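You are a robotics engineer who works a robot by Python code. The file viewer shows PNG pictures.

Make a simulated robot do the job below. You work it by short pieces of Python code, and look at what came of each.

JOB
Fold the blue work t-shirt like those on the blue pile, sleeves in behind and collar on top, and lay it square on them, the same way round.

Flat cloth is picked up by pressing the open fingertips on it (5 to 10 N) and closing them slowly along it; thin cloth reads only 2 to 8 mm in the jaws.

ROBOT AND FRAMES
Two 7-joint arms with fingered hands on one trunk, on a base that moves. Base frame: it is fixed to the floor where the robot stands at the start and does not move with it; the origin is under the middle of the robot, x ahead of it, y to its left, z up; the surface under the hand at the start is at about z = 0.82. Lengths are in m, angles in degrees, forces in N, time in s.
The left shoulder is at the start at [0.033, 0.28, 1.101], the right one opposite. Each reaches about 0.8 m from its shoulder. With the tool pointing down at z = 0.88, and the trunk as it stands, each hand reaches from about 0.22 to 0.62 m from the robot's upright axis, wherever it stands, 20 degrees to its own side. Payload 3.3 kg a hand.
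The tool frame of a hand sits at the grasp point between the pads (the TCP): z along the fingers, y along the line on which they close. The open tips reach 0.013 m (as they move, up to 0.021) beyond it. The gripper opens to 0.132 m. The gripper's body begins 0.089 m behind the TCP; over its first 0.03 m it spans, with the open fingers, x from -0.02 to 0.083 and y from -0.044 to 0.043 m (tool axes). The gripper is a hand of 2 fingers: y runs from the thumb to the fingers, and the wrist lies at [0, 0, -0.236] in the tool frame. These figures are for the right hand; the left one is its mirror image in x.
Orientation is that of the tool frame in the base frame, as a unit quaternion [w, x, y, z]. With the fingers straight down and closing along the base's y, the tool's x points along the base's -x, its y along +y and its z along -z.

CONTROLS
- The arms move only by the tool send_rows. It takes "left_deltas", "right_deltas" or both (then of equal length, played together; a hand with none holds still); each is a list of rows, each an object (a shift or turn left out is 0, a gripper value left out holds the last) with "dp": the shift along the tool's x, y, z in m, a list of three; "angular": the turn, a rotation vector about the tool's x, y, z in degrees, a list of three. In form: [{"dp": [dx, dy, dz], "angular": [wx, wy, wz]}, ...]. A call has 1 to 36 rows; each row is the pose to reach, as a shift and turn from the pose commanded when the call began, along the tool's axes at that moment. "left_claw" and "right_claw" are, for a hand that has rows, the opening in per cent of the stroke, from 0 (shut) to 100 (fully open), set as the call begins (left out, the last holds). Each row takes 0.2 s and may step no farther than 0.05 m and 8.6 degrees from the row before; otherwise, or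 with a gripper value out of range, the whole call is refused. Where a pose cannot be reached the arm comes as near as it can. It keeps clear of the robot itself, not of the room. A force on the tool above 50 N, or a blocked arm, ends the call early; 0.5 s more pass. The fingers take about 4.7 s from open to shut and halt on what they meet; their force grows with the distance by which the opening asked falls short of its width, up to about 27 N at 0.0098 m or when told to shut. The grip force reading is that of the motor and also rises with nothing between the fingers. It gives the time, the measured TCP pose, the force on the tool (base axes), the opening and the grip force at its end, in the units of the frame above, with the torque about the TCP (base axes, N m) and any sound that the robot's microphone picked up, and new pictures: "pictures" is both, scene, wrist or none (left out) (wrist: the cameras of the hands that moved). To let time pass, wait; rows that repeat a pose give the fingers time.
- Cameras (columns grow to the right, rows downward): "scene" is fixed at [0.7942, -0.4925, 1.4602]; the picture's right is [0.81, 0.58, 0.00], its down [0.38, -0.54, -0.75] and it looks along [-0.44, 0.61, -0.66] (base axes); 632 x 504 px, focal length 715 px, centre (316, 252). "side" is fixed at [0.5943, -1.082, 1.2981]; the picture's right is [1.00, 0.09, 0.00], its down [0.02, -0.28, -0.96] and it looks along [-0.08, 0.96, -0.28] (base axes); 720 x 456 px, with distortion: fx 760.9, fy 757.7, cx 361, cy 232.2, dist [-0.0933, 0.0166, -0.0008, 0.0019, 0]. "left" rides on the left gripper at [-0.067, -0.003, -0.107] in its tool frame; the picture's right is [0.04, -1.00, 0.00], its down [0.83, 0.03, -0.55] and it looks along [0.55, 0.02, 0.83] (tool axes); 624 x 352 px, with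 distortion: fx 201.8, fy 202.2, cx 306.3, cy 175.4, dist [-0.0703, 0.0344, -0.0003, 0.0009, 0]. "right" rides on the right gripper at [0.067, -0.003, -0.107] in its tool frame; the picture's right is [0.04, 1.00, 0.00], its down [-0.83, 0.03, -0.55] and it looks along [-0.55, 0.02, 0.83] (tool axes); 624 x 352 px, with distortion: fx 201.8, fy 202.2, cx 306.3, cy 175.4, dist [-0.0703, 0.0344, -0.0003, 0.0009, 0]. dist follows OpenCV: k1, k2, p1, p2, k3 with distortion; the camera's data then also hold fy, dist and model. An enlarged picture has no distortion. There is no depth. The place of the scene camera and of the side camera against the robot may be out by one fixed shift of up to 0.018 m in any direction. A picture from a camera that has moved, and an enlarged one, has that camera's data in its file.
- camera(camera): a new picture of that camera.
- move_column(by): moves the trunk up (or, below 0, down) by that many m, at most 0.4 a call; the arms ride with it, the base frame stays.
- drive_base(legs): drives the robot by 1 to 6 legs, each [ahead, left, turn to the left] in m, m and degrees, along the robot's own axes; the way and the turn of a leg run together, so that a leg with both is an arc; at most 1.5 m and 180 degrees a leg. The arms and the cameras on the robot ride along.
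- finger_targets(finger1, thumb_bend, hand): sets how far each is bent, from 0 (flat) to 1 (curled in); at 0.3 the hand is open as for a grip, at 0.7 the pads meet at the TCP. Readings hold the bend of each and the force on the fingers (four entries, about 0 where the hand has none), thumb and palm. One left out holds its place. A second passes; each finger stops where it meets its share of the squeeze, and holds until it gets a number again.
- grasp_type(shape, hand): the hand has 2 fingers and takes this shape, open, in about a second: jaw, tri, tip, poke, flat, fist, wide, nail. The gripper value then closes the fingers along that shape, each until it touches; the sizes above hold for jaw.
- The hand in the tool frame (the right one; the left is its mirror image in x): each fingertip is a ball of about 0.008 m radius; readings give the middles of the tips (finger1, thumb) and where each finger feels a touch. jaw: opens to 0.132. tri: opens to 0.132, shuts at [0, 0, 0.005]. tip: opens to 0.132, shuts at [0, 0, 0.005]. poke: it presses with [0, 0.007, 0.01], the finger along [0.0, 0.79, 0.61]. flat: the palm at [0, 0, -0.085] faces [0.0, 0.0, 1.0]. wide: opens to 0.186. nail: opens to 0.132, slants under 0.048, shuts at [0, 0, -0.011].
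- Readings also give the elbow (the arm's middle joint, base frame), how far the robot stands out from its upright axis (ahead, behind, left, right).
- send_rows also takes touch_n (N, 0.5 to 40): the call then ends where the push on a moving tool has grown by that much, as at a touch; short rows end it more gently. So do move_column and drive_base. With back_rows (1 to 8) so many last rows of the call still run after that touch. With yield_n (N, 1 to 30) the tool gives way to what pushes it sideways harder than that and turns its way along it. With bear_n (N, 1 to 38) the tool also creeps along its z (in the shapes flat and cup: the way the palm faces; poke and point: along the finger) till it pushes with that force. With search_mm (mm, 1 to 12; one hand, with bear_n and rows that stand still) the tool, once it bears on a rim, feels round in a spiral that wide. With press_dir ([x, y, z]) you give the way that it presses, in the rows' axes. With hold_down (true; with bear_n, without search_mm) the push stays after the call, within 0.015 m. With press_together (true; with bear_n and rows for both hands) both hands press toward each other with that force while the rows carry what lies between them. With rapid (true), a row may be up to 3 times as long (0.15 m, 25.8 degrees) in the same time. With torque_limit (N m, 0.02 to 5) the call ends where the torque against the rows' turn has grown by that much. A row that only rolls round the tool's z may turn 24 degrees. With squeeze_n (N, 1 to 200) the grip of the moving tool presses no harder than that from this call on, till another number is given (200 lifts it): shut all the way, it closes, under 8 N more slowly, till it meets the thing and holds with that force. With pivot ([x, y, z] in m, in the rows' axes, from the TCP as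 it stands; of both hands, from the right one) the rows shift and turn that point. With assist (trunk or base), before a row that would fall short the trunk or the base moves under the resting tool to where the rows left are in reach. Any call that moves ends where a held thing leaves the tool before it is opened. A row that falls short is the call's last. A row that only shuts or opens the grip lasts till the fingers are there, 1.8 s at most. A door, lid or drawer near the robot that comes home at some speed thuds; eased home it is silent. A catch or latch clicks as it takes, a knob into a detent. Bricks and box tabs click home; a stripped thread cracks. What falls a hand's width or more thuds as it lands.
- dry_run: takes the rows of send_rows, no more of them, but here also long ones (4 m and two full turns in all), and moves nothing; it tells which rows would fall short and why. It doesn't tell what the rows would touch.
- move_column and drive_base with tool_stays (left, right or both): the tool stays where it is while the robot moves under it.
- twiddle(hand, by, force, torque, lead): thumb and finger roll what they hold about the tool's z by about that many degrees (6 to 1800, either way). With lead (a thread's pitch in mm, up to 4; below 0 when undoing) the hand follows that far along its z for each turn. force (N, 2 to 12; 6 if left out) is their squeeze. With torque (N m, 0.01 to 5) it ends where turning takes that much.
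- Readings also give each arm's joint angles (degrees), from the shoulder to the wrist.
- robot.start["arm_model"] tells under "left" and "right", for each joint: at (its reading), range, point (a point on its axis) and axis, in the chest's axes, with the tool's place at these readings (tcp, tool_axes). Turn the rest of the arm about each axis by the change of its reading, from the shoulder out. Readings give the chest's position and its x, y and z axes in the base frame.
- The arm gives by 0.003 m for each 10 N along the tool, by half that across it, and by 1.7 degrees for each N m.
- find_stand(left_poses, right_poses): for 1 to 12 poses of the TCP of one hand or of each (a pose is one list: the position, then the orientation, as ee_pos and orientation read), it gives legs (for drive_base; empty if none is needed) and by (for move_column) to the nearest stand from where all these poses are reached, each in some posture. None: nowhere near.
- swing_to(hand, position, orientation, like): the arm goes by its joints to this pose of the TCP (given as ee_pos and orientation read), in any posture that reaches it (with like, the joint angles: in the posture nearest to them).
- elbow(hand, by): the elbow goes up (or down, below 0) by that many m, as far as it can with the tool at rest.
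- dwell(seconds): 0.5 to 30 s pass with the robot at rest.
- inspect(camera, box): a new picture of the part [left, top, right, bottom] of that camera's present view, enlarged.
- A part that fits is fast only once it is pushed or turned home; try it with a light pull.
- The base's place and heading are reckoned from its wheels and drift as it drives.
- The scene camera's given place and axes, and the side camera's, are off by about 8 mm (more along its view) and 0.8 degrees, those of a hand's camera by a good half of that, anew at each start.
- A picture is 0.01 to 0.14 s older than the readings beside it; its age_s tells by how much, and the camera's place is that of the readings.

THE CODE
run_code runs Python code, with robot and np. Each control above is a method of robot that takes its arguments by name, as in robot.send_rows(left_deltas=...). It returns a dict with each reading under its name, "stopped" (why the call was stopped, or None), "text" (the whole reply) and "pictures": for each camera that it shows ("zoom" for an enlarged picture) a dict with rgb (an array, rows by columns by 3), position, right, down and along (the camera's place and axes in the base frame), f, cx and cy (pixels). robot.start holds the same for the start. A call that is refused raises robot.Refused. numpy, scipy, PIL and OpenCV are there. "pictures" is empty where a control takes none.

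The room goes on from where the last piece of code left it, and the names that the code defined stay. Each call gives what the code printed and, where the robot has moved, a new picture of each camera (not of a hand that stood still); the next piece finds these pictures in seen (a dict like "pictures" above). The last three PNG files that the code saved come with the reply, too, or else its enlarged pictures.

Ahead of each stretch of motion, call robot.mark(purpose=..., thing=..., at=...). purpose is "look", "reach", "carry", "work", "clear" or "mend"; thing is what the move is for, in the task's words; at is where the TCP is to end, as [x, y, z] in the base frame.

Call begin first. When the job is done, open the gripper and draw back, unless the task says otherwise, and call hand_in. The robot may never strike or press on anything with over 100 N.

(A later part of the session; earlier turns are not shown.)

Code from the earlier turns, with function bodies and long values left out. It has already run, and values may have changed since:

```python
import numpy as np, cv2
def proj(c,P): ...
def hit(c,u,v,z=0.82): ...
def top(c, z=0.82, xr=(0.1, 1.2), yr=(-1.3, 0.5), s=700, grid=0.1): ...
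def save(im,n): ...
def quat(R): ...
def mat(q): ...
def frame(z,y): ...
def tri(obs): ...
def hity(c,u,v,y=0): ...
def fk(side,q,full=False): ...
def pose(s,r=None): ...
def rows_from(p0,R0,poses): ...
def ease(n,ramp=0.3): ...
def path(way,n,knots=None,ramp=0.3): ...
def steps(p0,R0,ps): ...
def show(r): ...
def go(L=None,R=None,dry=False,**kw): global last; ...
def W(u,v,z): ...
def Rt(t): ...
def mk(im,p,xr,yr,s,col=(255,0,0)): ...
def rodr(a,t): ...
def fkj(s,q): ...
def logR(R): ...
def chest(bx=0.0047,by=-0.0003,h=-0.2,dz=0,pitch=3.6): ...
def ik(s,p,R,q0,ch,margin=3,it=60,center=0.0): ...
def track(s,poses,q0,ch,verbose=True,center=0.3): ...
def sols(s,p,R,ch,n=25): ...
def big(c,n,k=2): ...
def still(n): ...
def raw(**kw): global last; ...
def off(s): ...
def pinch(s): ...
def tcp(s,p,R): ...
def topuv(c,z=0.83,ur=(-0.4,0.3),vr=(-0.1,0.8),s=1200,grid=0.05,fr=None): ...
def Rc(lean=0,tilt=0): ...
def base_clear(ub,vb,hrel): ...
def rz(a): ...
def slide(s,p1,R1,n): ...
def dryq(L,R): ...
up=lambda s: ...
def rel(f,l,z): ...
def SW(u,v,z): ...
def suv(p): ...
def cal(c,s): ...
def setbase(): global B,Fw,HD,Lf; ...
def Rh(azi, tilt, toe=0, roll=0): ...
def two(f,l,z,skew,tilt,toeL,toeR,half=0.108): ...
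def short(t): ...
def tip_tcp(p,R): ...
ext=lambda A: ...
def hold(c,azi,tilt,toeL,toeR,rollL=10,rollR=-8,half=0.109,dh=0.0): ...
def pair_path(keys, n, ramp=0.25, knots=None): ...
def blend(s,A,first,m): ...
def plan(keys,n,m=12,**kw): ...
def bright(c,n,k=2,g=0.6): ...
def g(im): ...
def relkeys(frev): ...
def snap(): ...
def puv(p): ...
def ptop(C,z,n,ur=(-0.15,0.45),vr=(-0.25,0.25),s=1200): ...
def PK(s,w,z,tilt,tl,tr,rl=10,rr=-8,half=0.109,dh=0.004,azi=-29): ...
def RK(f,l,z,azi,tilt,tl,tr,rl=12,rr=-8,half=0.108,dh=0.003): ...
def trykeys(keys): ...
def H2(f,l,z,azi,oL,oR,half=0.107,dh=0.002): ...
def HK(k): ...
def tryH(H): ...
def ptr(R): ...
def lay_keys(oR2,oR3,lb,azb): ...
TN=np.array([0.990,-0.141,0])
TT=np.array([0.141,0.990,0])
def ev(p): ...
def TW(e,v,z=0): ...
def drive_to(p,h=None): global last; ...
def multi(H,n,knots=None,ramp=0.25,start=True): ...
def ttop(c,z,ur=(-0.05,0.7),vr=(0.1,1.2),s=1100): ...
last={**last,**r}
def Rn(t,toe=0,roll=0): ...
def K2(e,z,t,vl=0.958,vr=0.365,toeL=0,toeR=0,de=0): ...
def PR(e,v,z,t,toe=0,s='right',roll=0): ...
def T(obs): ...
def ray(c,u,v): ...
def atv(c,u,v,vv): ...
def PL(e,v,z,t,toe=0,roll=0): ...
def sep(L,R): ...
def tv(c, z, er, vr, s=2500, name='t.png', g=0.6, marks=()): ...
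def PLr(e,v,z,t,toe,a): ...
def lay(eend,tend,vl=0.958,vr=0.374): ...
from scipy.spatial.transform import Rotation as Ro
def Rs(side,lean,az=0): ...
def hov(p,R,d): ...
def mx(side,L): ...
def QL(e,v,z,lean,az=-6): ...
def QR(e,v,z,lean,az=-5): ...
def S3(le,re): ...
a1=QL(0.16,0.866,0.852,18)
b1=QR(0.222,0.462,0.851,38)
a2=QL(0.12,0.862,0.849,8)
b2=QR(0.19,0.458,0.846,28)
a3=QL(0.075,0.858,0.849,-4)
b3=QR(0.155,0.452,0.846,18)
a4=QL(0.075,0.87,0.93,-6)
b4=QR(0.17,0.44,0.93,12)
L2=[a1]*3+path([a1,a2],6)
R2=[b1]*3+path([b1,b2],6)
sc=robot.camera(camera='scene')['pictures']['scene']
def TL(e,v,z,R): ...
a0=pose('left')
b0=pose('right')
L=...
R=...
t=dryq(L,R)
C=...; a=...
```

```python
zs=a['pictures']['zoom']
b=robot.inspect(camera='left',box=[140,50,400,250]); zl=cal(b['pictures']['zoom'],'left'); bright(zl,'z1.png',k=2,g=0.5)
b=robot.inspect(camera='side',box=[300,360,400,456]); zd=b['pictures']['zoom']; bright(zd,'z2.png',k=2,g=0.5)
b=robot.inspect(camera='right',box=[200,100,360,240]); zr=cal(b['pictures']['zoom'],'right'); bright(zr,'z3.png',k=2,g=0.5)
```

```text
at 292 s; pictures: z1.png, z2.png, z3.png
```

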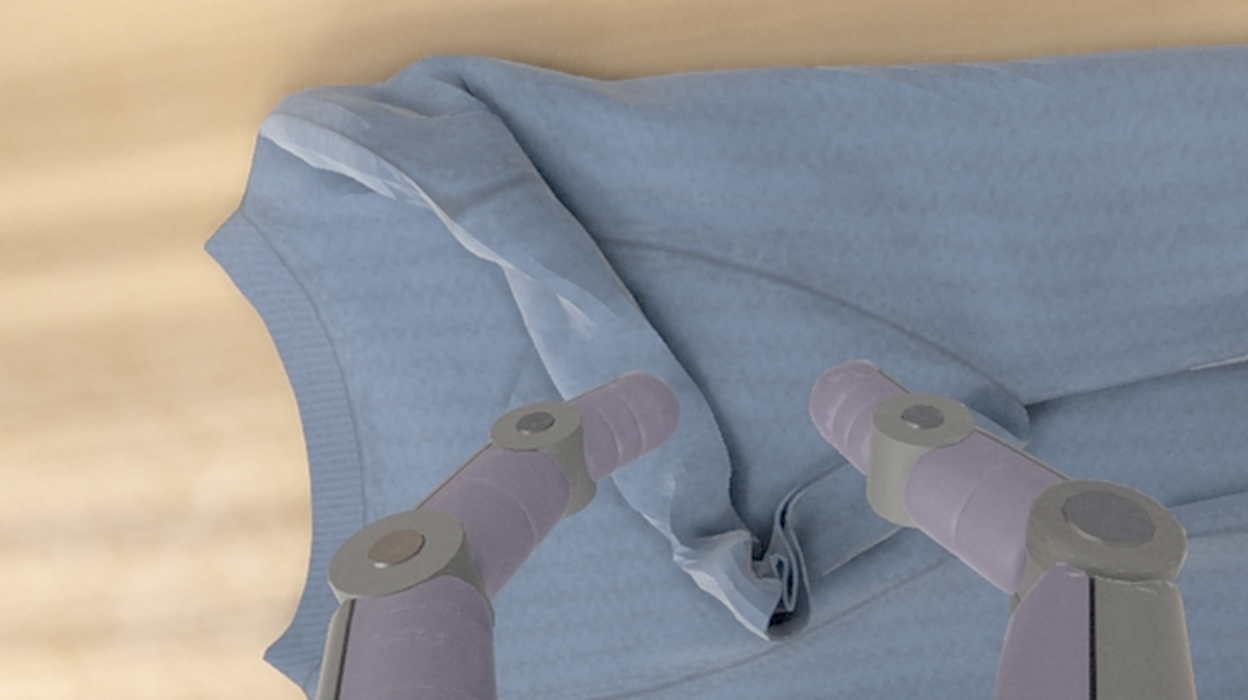

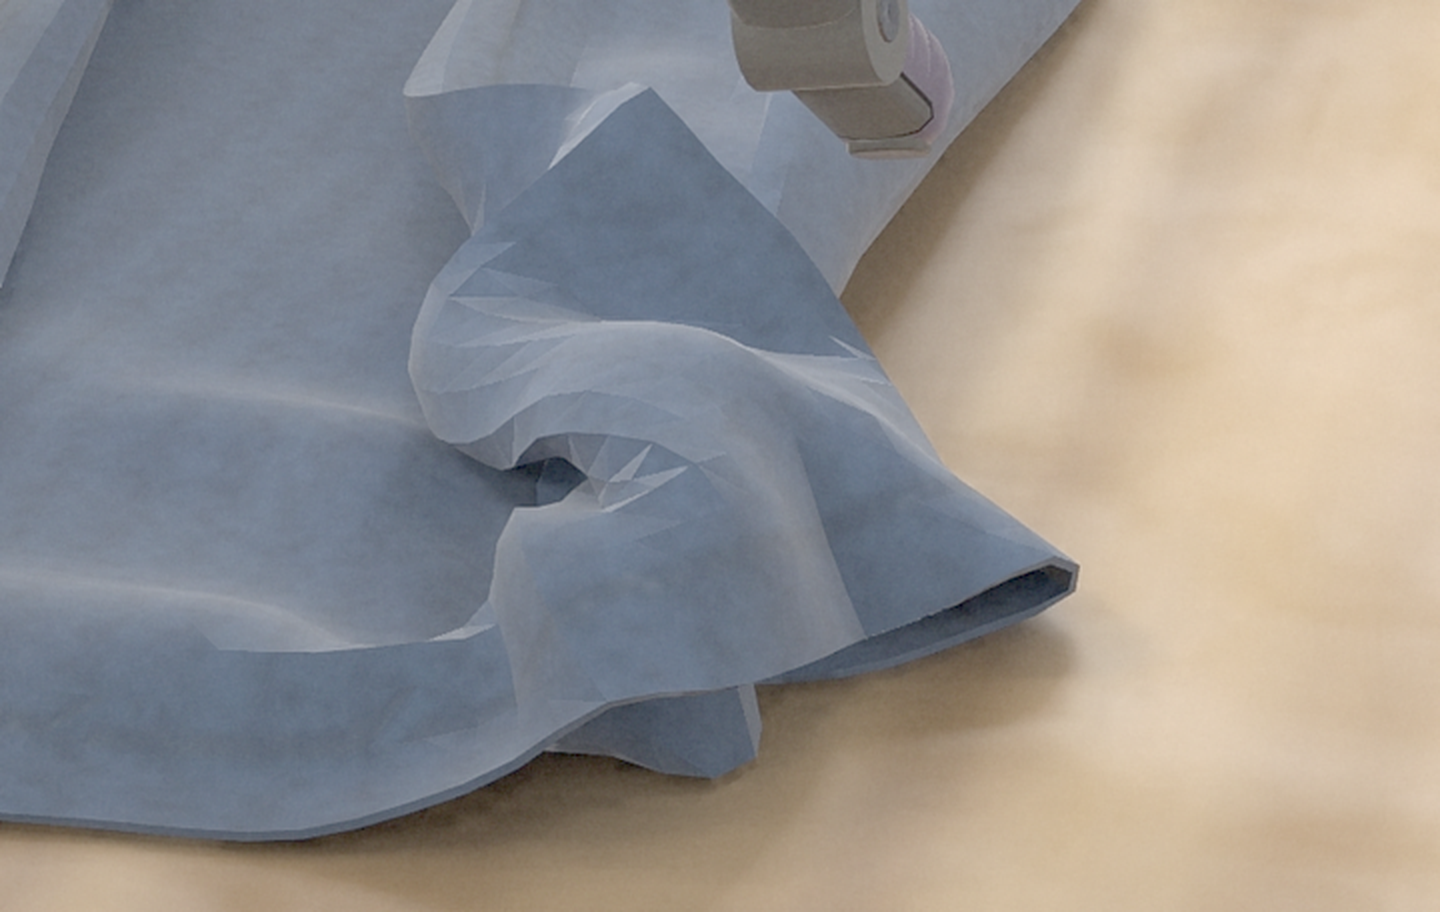

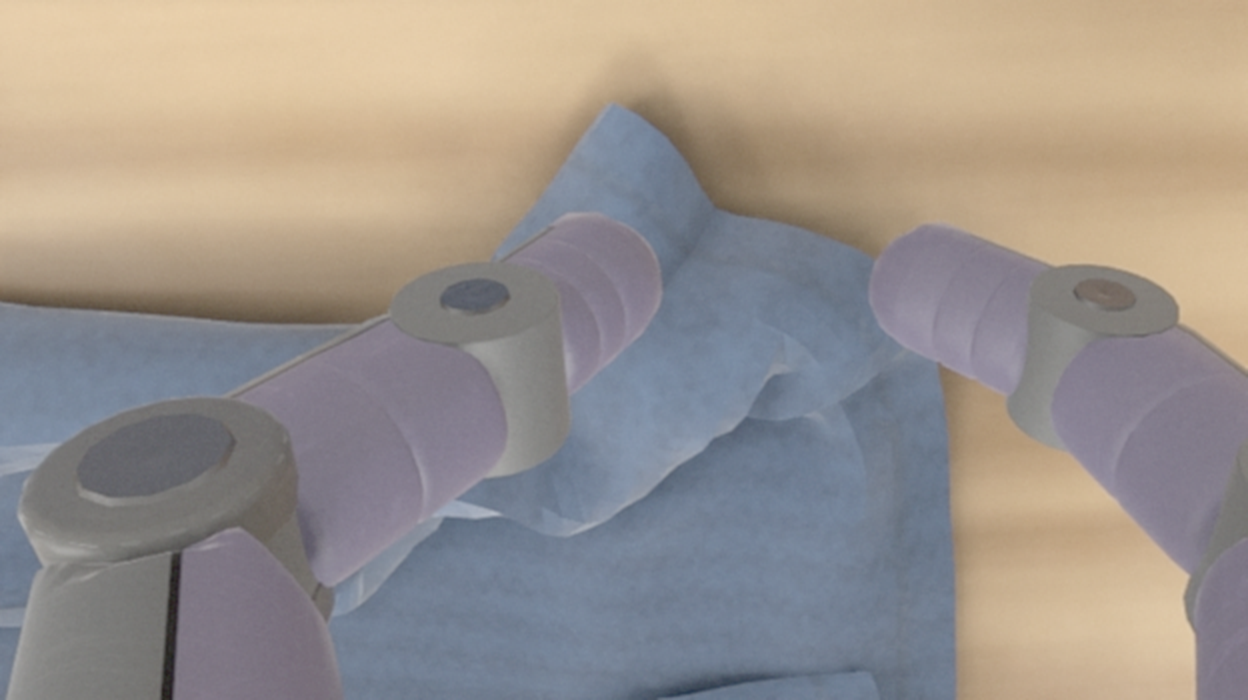

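```python
def tips(s):
    p,R=pose(s); return [p+R@np.array(t) for t in last[s+'_fingertips']]
def offs(c,P,u,v):
    o=np.array(c['position']); d=ray(c,u,v); w=P-o; return w-d*(w@d)
tl=tips('left'); print([ev(x) for x in tl])
o1=offs(zs,min(tl,key=lambda x:ev(x)[1]),468/2,370/2); o2=offs(zs,max(tl,key=lambda x:ev(x)[1]),591/2,294/2)
print(o1,o2); SCO=(o1+o2)/2
tr=tips('right'); SDO=offs(zd,min(tr,key=lambda x:ev(x)[1]),895/2,98/2); print(SDO)
def fx(c,o): d=dict(c); d['position']=np.array(c['position'])+o; return d
zs2=fx(zs,SCO); zd2=fx(zd,SDO)
print('cone top',T([(zl,770/2,638/2),(zs2,278/2,321/2)]))
print('wall top seam',T([(zl,447/2,213/2),(zs2,882/2,496/2)]))
print('flap edge seam',T([(zl,540/2,176/2),(zs2,852/2,620/2)]))
print('armpit',T([(zl,1030/2,405/2),(zs2,147/2,765/2)]))
print('collar tip2',T([(zl,205/2,246/2),(zs2,1107/2,440/2)]))
print('shoulder corner',T([(zl,261/2,130/2),(zs2,1157/2,550/2)]))
print('hem corner',T([(zr,612/2,102/2),(zd2,1076/2,565/2)]))
print('hem valley',T([(zr,715/2,208/2),(zd2,862/2,637/2)]))
```

```text
[array([0.2067, 0.8709, 0.9245]), array([0.2016, 0.8284, 0.9254])]
[ 0.01418103  0.00129306 -0.00611626] [ 0.01719004  0.002715   -0.00564553]
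[ 0.00676163 -0.00166608 -0.00428646]
cone top (array([0.134, 0.853, 0.887]), array([0., 0.]))
wall top seam (array([0.259, 0.923, 0.866]), array([0.002, 0.002]))
flap edge seam (array([0.268, 0.901, 0.847]), array([0.002, 0.002]))
armpit (array([0.178, 0.761, 0.839]), array([0.001, 0.001]))
collar tip2 (array([0.267, 1.02 , 0.828]), array([0.002, 0.002]))
shoulder corner (array([0.298, 0.99 , 0.831]), array([0.002, 0.002]))
hem corner (array([0.297, 0.44 , 0.831]), array([0.001, 0.001]))
hem valley (array([0.274, 0.42 , 0.829]), array([0.001, 0.001]))
at 292 s; pictures: none, as the robot has not moved
```

```python
E3=np.array([TN[0],TN[1],0.]); V3=np.array([TT[0],TT[1],0.]); Z3=np.array([0,0,1.])
E3/=np.linalg.norm(E3); V3/=np.linalg.norm(V3)
def rot(ax,deg): return Ro.from_rotvec(np.radians(deg)*np.array(ax)/np.linalg.norm(ax)).as_matrix()
def RS(pitch,yawroll,az=0,lean=0):
    # vertical hand Rn turned by yawroll (CCW), then pitched so that the fingers point to +v' by pitch, lean to +e
    return rz(az)@rot(V3,-lean)@rot(E3,pitch)@rz(yawroll)@Rn(0)
print(RS(45,0)[:,2]@V3, (RS(45,-180)@np.array([1,0,0]))[2])
for y0,y1 in [(-180,0),(0,180),(0,150)]:
    way=[pose('right')]
    n=4
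    for k in range(1,n+1):
        f=k/n; way.append((TW(0.29,0.41+0.02*f,0.92-0.07*f*f),RS(45*f,85+(y0-85)*f,0,12*(1-f))))
    R=path(way,14,knots=list(np.linspace(0,1,n+1)),ramp=0.1)
    way2=[way[-1]]+[(TW(0.29-0.11*f,0.43-0.075*min(1,f*1.6),0.85+0.06*np.sin(np.pi*f)+0.01*f),RS(45,y0+(y1-y0)*f)) for f in (0.25,0.5,0.75,1)]
    R2=path(way2,12,knots=list(np.linspace(0,1,5)),ramp=0.1)
    print(y0,y1,dryq(None,R+R2))
```

```text
0.7071067811865476 0.707106777571583
-180 0 right hand would fall short: row 10, 11, 12, 13, 14, 15, 16, 17, 18, 19, 20, 21 (row 10: joint 3, 7 at its end (1 is at the shoulder); short by 0.002 m and 91.0 degrees; 
0 180 right hand would fall short: row 23, 24, 25, 26 (row 23: joint 3, 7 at its end (1 is at the shoulder); short by 0.005 m and 6.0 degrees; another posture of the arm reache
0 150 right hand would fall short: row 25, 26 (row 25: joint 3, 7 at its end (1 is at the shoulder); short by 0.017 m and 12.0 degrees; another posture of the arm reaches the l
at 292 s; pictures: scene, side
```

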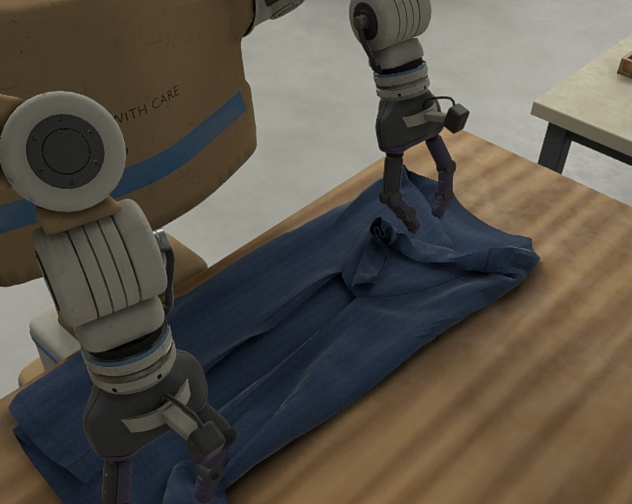

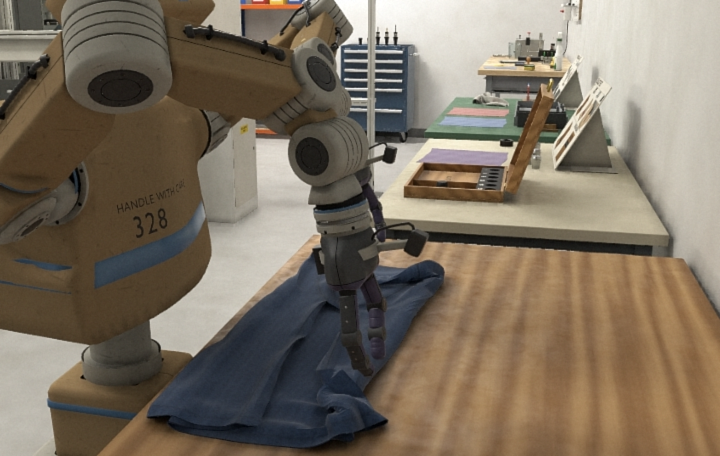

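```python
def ss(x): x=np.clip(x,0,1); return x*x*(3-2*x)
def ease(n,r=0.2):
    t=np.linspace(0,1,n+1); v=np.minimum(1,np.minimum(t+0.5/n,1-t+0.5/n)/r); c=np.cumsum((v[1:]+v[:-1])/2); return c/c[-1]
pr0=ev(pose('right')[0])
for y0,y1 in [(-180,0),(0,140)]:
    R=[(TW(0.287+0.003*f,0.41+0.02*f,0.924-0.07*f*f),RS(45*f,85+(y0-85)*f,0,12*(1-f))) for f in ease(16)]
    R2=[(TW(0.29-0.11*f,0.43-0.075*min(1,f*1.6),0.854+0.06*np.sin(np.pi*f)+0.01*f),RS(45,y0+(y1-y0)*f)) for f in ease(12)]
    print(y0,y1,dryq(None,R+R2))
```

```text
-180 0 right hand would fall short: row 11, 12, 13, 14, 15, 16, 17, 18, 19, 20, 21, 22, 23 (row 11: joint 3, 7 at its end (1 is at the shoulder); short by 0.003 m and 94.0 degre
0 140 right hand would fall short: row 27, 28 (row 27: joint 3, 7 at its end (1 is at the shoulder); short by 0.005 m and 3.0 degrees; another posture of the arm reaches the la
at 292 s; pictures: scene, side
```

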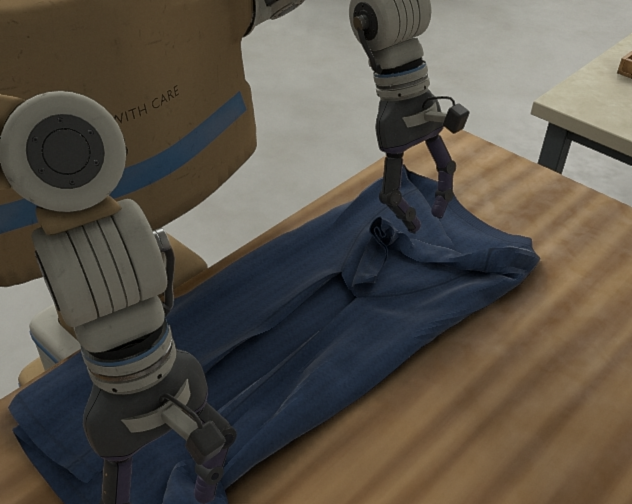

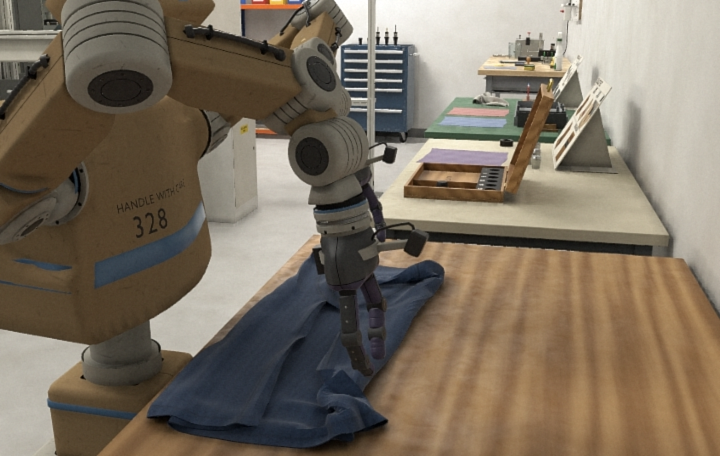

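```python
Ra=Rs('left',6,-61)
La=path([pose('left'),TL(0.25,0.855,0.895,Rs('left',12,-40)),TL(0.264,0.864,0.848,Ra)],10)
Lb=path([TL(0.264,0.864,0.848,Ra),TL(0.238,0.912,0.848,Ra),TL(0.212,0.962,0.849,Ra),TL(0.20,0.975,0.885,Ra)],11,ramp=0.15)
L=La+Lb
def RF(f): return (TW(0.287+0.005*f,0.41+0.012*f,0.924-0.055*f*f),RS(45*f,85-265*f,0,12*(1-f)))
R=[RF(0.55*f) for f in ease(21,0.1)]
t=dryq(L,R); print(t,mx('left',L),mx('right',R))
if 'every' in t:
    robot.mark(purpose='work',thing='blue work t-shirt',at=[float(x) for x in L[-1][0]])
    r=go(L,R,left_claw=0,right_claw=19)
    a=robot.inspect(camera='scene',box=[330,170,560,330]); bright(a['pictures']['zoom'],'z0.png',k=2,g=0.5)
```

```text
left hand would fall short: row 19, 20, 21 (row 19: joint 3, 7 at its end (1 is at the shoulder); short by 0.013 m and 0.0 degrees; another posture of the arm reaches the [0.017 8.607] [3.00e-03 7.65e+00]
at 292 s; pictures: scene, side
```

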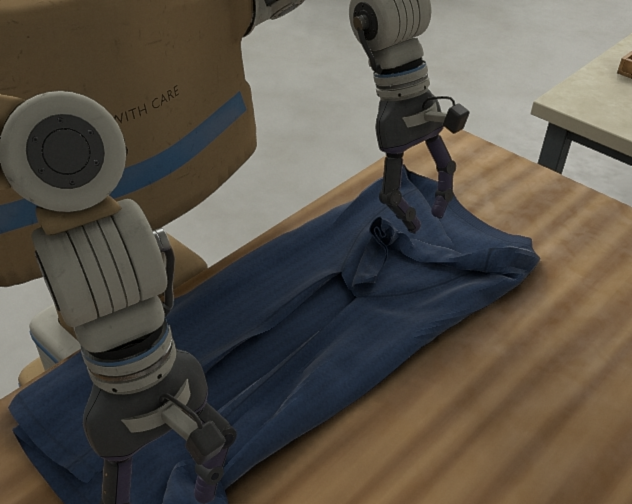

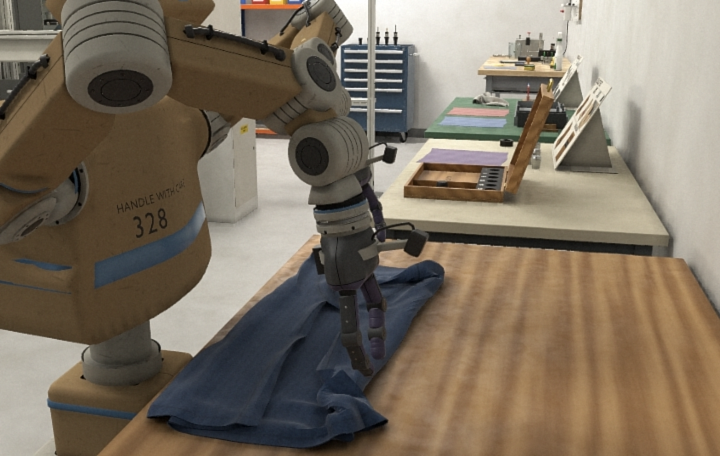

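```python
Ra=Rs('left',4,-48)
La=path([pose('left'),TL(0.25,0.855,0.895,Rs('left',12,-30)),TL(0.264,0.864,0.848,Ra)],10)
Lb=path([TL(0.264,0.864,0.848,Ra),TL(0.238,0.912,0.848,Ra),TL(0.212,0.962,0.849,Ra),TL(0.20,0.972,0.885,Ra)],11,ramp=0.15)
L=La+Lb
t=dryq(L,R); print(t,mx('left',L),mx('right',R))
if 'every' in t and mx('left',L)[1]<8.55:
    robot.mark(purpose='work',thing='blue work t-shirt',at=[float(x) for x in L[-1][0]])
    r=go(L,R,left_claw=0,right_claw=19)
    a=robot.inspect(camera='scene',box=[330,170,560,330]); bright(a['pictures']['zoom'],'z0.png',k=2,g=0.5)
```

```text
every row is in reach [0.017 6.324] [3.00e-03 7.65e+00]
t 296.9 stopped None
left [0.5453, 0.2444, 0.8905] z [ 0.04 -0.06 -1.  ] F [0.4, 0.1, -0.2] w 0.0009 g 2.8 tips [[-0.0001, 0.0068, 0.0053], [-0.0003, -0.0065, 0.0032]] q [134.1, 44.8, -125.9, 113.6, -69.6, 21.9, -163.8]
right [0.5555, -0.318, 0.9066] z [ 0.14  0.4  -0.9 ] F [-0.3, 0.2, -0.8] w 0.0253 g 0.1 tips [[0.0, 0.021, 0.0049], [0.0005, -0.0216, 0.0049]] q [114.4, 44.3, -103.8, 89.7, -67.7, 27.5, 22.4]
base [0.1239, -0.0176, -7.5] chest [0.1403, -0.0206, 1.0996] [0.9895, -0.1295, -0.0643]
at 297 s; pictures: scene, right, left, side, z0.png
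```

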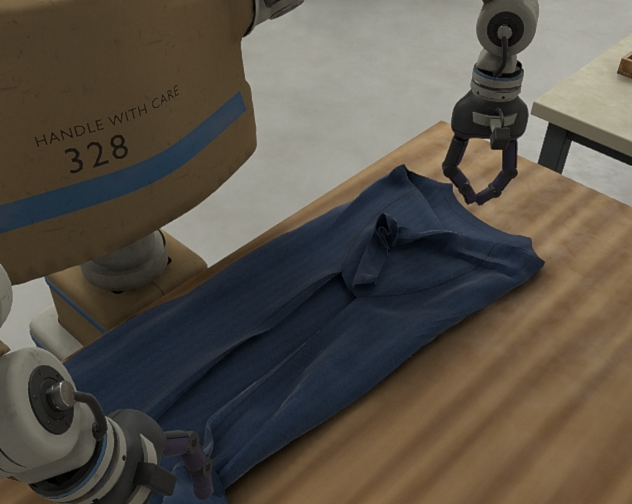

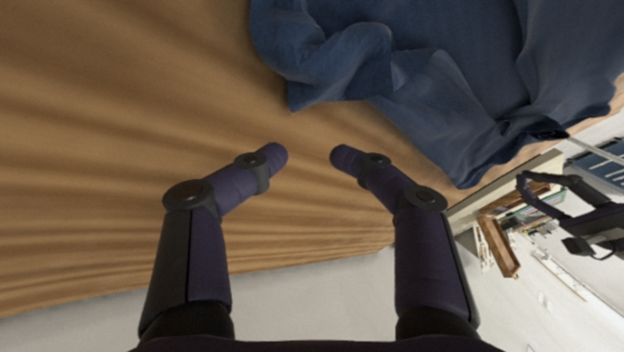

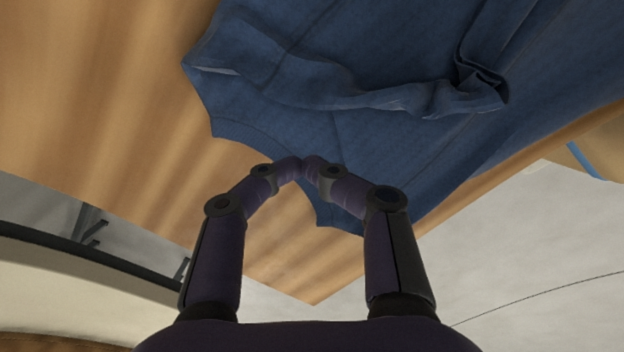

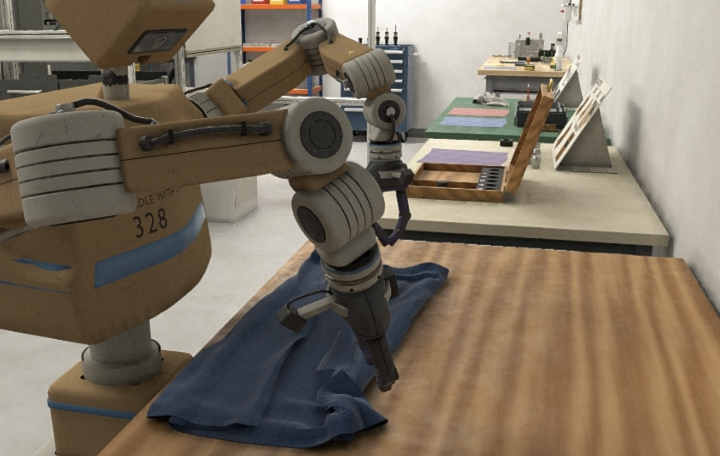

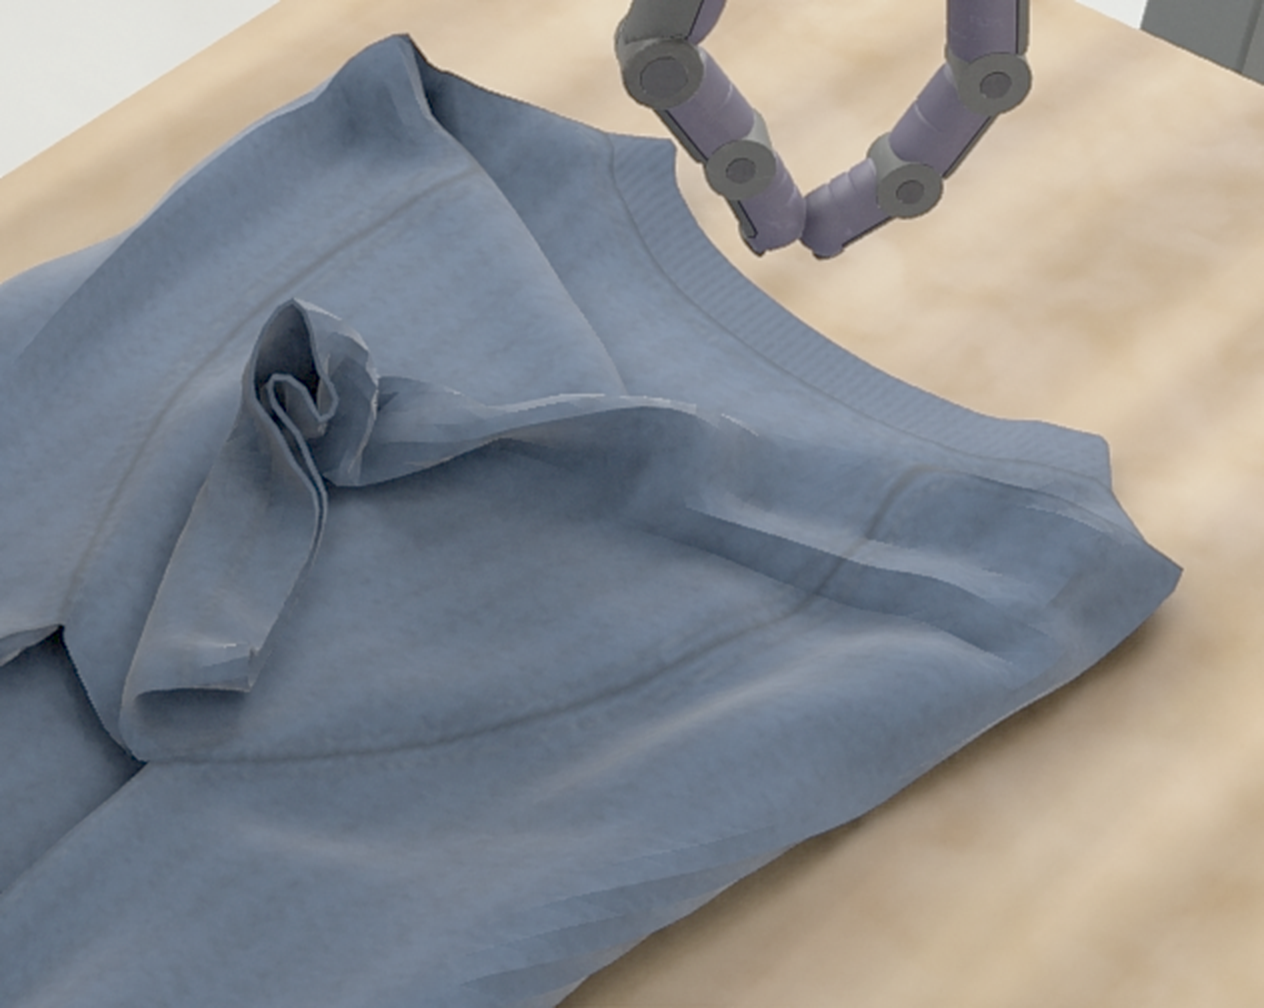

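```python
Rb=Rs('left',10,-10)
La=path([pose('left'),TL(0.212,0.90,0.895,Rs('left',8,-28)),TL(0.195,0.852,0.858,Rb)],10)
Lb=path([TL(0.195,0.852,0.858,Rb),TL(0.14,0.86,0.856,Rs('left',6,-10)),TL(0.082,0.868,0.847,Rs('left',-3,-10)),TL(0.07,0.872,0.895,Rs('left',-6,-10))],13,ramp=0.15)
L=La+Lb
R=[RF(0.55+0.45*f) for f in ease(23,0.1)]
t=dryq(L,R); print(t,mx('left',L),mx('right',R))
if 'every' in t and mx('left',L)[1]<8.55:
    robot.mark(purpose='work',thing='blue work t-shirt',at=[float(x) for x in L[-1][0]])
    r=go(L,R)
    a=robot.inspect(camera='scene',box=[300,150,560,330]); bright(a['pictures']['zoom'],'z0.png',k=2,g=0.5)
    C=snap(); tv(C['right'],0.832,(0.12,0.40),(0.3,0.60),s=3000,name='t2.png')
```

```text
every row is in reach [0.018 5.002] [2.000e-03 5.793e+00]
t 302.7 stopped None
left [0.4028, 0.1643, 0.8986] z [-0.09  0.03 -1.  ] F [0.5, 0.2, 0.0] w 0.0092 g 6.1 tips [[0.0002, 0.0067, 0.0028], [-0.001, -0.0088, 0.0016]] q [133.0, 32.3, -108.2, 139.0, -66.9, 29.8, -84.3]
right [0.5589, -0.3124, 0.8696] z [ 0.1  0.7 -0.7] F [-1.0, -0.7, -1.6] w 0.0253 g 0.1 tips [[0.0, 0.021, 0.0049], [0.0005, -0.0216, 0.0049]] q [89.7, 47.3, -81.3, 72.5, -72.4, 35.7, 121.9]
base [0.1239, -0.0176, -7.5] chest [0.1402, -0.0212, 1.0995] [0.9895, -0.1295, -0.0643]
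at 304 s; pictures: scene, right, left, side, z0.png, t2.png
```

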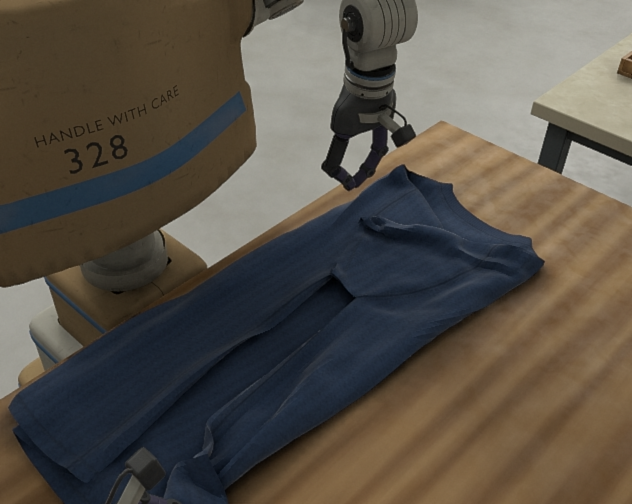

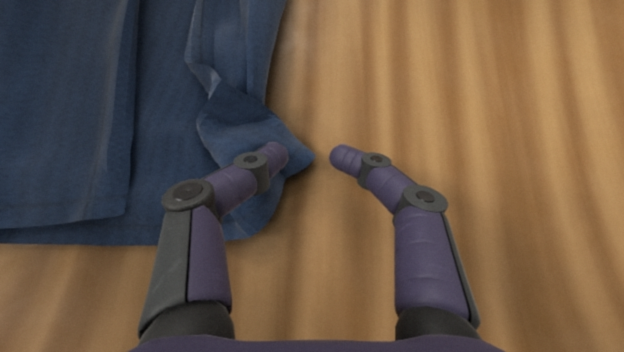

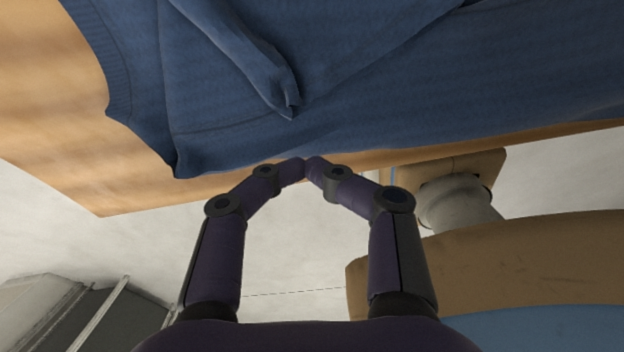

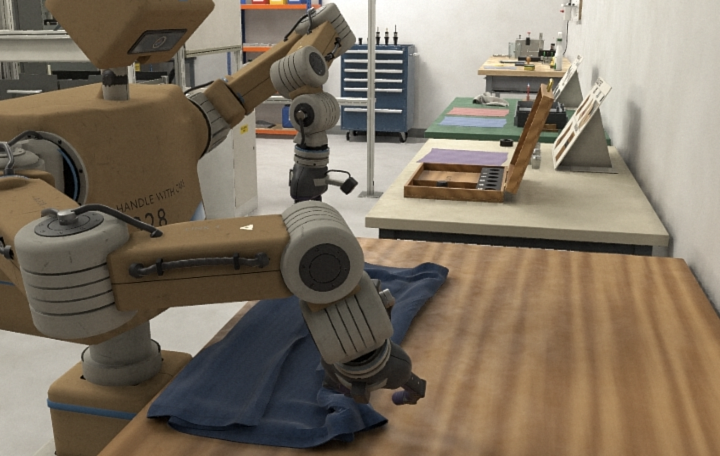

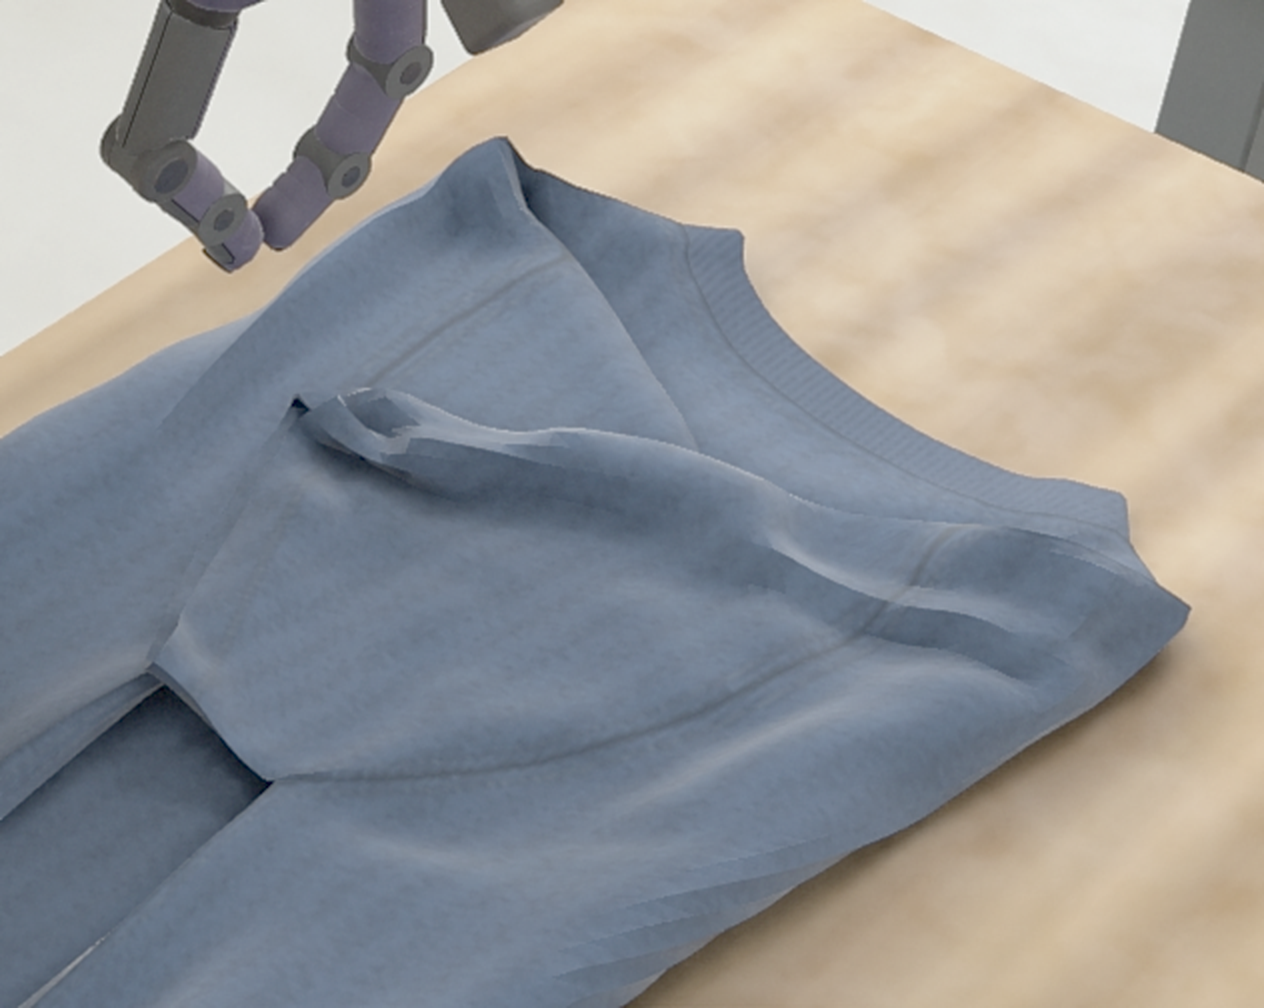

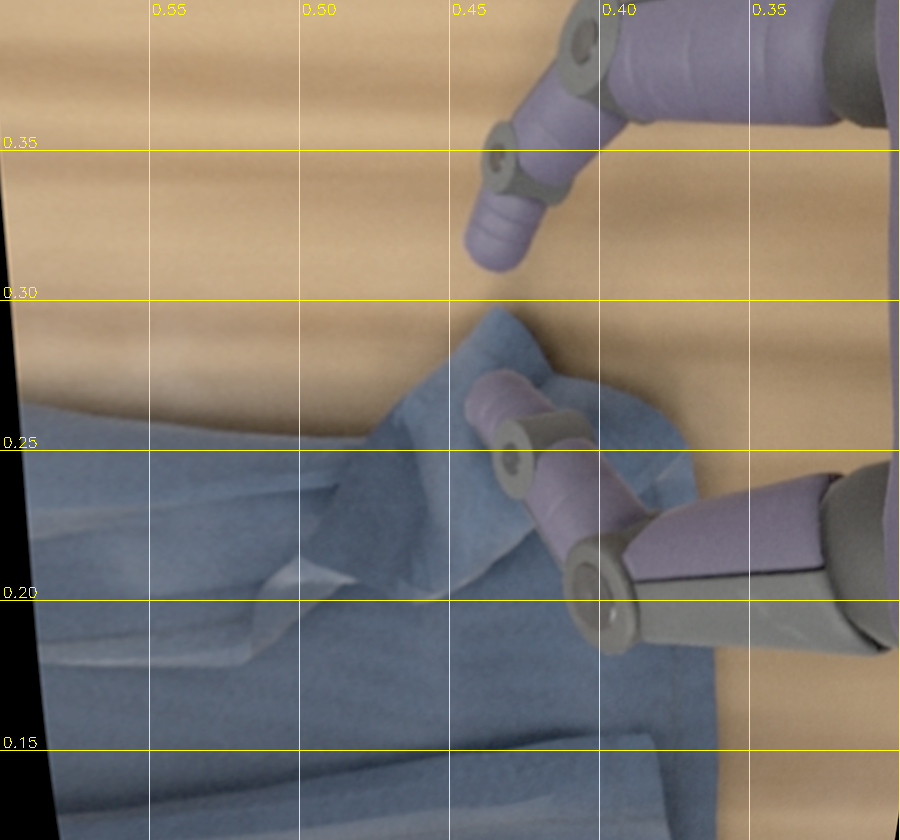

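```python
Rp=RS(45,-180)
tg=tip_tcp(TW(0.2885,0.437,0.832),Rp)
R=path([pose('right'),tg],4)
robot.mark(purpose='reach',thing='blue work t-shirt',at=[float(x) for x in tg[0]])
r=go(None,R)
pd=[float(x) for x in Rp.T@np.array([0,0,-1.])]
r=raw(right_deltas=still(6),bear_n=7,press_dir=pd)
print(ev(pinch('right')))
C=snap(); bright(C['right'],'r.png',k=2,g=0.6)
```

```text
t 305.0 stopped None
left [0.403, 0.164, 0.8989] z [-0.09  0.03 -1.  ] F [0.2, 0.0, -0.1] w 0.0097 g 18.2 tips [[0.0003, 0.0037, 0.001], [0.0001, -0.0075, 0.0017]] q [133.0, 32.3, -108.2, 139.0, -66.9, 29.8, -84.3]
right [0.5565, -0.3018, 0.836] z [ 0.1   0.7  -0.71] F [-0.7, -0.7, -1.3] w 0.0253 g 0.2 tips [[0.0, 0.021, 0.0049], [0.0005, -0.0216, 0.0049]] q [84.4, 46.9, -80.2, 74.2, -68.6, 32.4, 123.1]
base [0.1239, -0.0176, -7.5] chest [0.1401, -0.0213, 1.0995] [0.9895, -0.1295, -0.0643]
t 306.7 stopped None
left [0.4029, 0.1642, 0.8988] z [-0.09  0.03 -1.  ] F [0.3, 0.0, -0.1] w 0.008 g 25.3 tips [[0.0005, 0.0045, 0.0021], [0.0001, -0.0075, 0.0017]] q [132.9, 32.2, -108.3, 138.8, -66.9, 29.8, -84.5]
right [0.5563, -0.3021, 0.8338] z [ 0.1  0.7 -0.7] F [-0.9, -2.0, 7.6] w 0.0251 g 0.1 tips [[0.0, 0.021, 0.0049], [0.0005, -0.0216, 0.0049]] q [84.1, 46.8, -80.3, 73.5, -68.4, 32.8, 122.4]
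base [0.1239, -0.0176, -7.5] chest [0.1395, -0.021, 1.0995] [0.9895, -0.1295, -0.0636]
[0.2878 0.4365 0.8305]
at 307 s; pictures: scene, right, side, r.png
```

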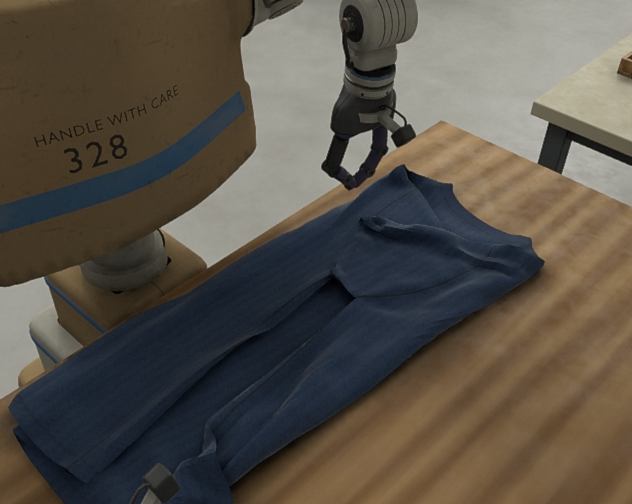

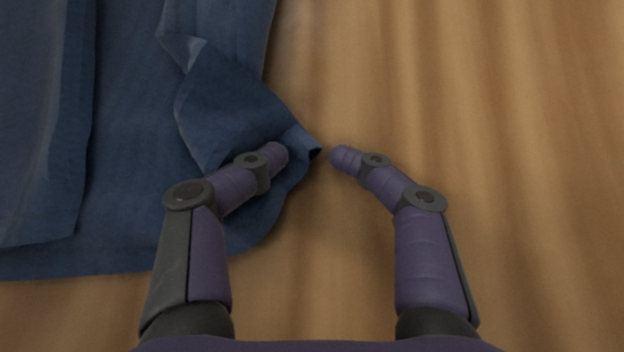

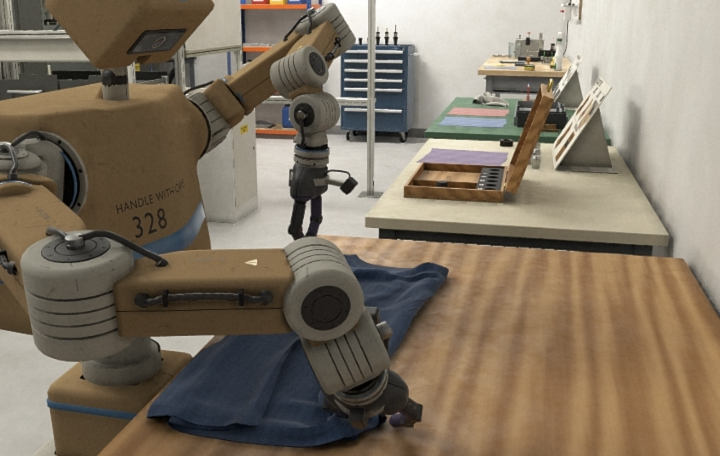

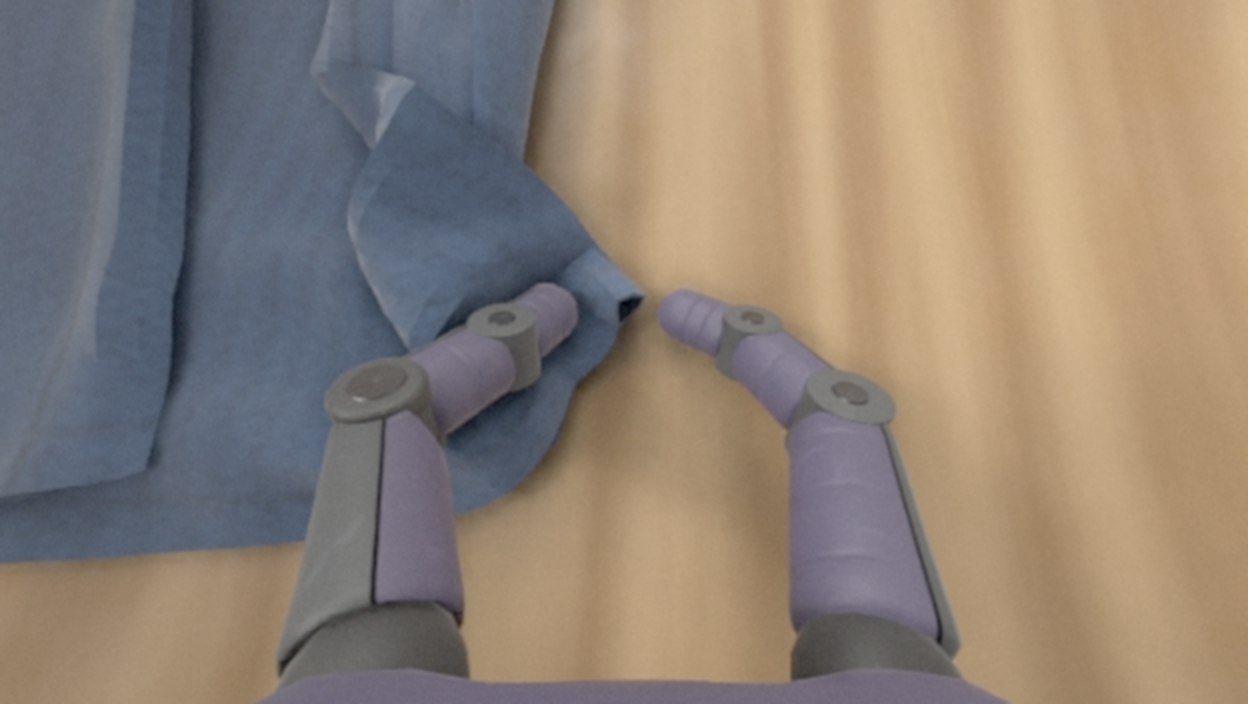

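```python
robot.mark(purpose='work',thing='blue work t-shirt',at=[float(x) for x in last['right_ee_pos']])
r=raw(right_deltas=still(7),bear_n=6,press_dir=pd,right_claw=0)
print(ev(pinch('right')))
a=robot.inspect(camera='right',box=[220,90,400,220]); bright(a['pictures']['zoom'],'z0.png',k=2,g=0.5)
```

```text
t 310.4 stopped None
left [0.4028, 0.1643, 0.8989] z [-0.09  0.03 -1.  ] F [0.1, 0.0, -0.2] w 0.0117 g 27.1 tips [[-0.0002, 0.0046, 0.0008], [-0.0002, -0.0083, 0.0007]] q [132.9, 32.2, -108.3, 138.8, -66.9, 29.8, -84.5]
right [0.556, -0.301, 0.8341] z [ 0.1   0.7  -0.71] F [-3.2, -0.8, 5.8] w 0.0 g 27.1 tips [[0.0002, 0.0057, 0.0051], [-0.0002, -0.007, 0.005]] q [84.1, 46.7, -80.2, 73.6, -68.5, 32.7, 122.6]
base [0.1239, -0.0176, -7.5] chest [0.1393, -0.0209, 1.0995] [0.9895, -0.1295, -0.0634]
[0.287  0.4375 0.8305]
at 311 s; pictures: scene, right, side, z0.png
```

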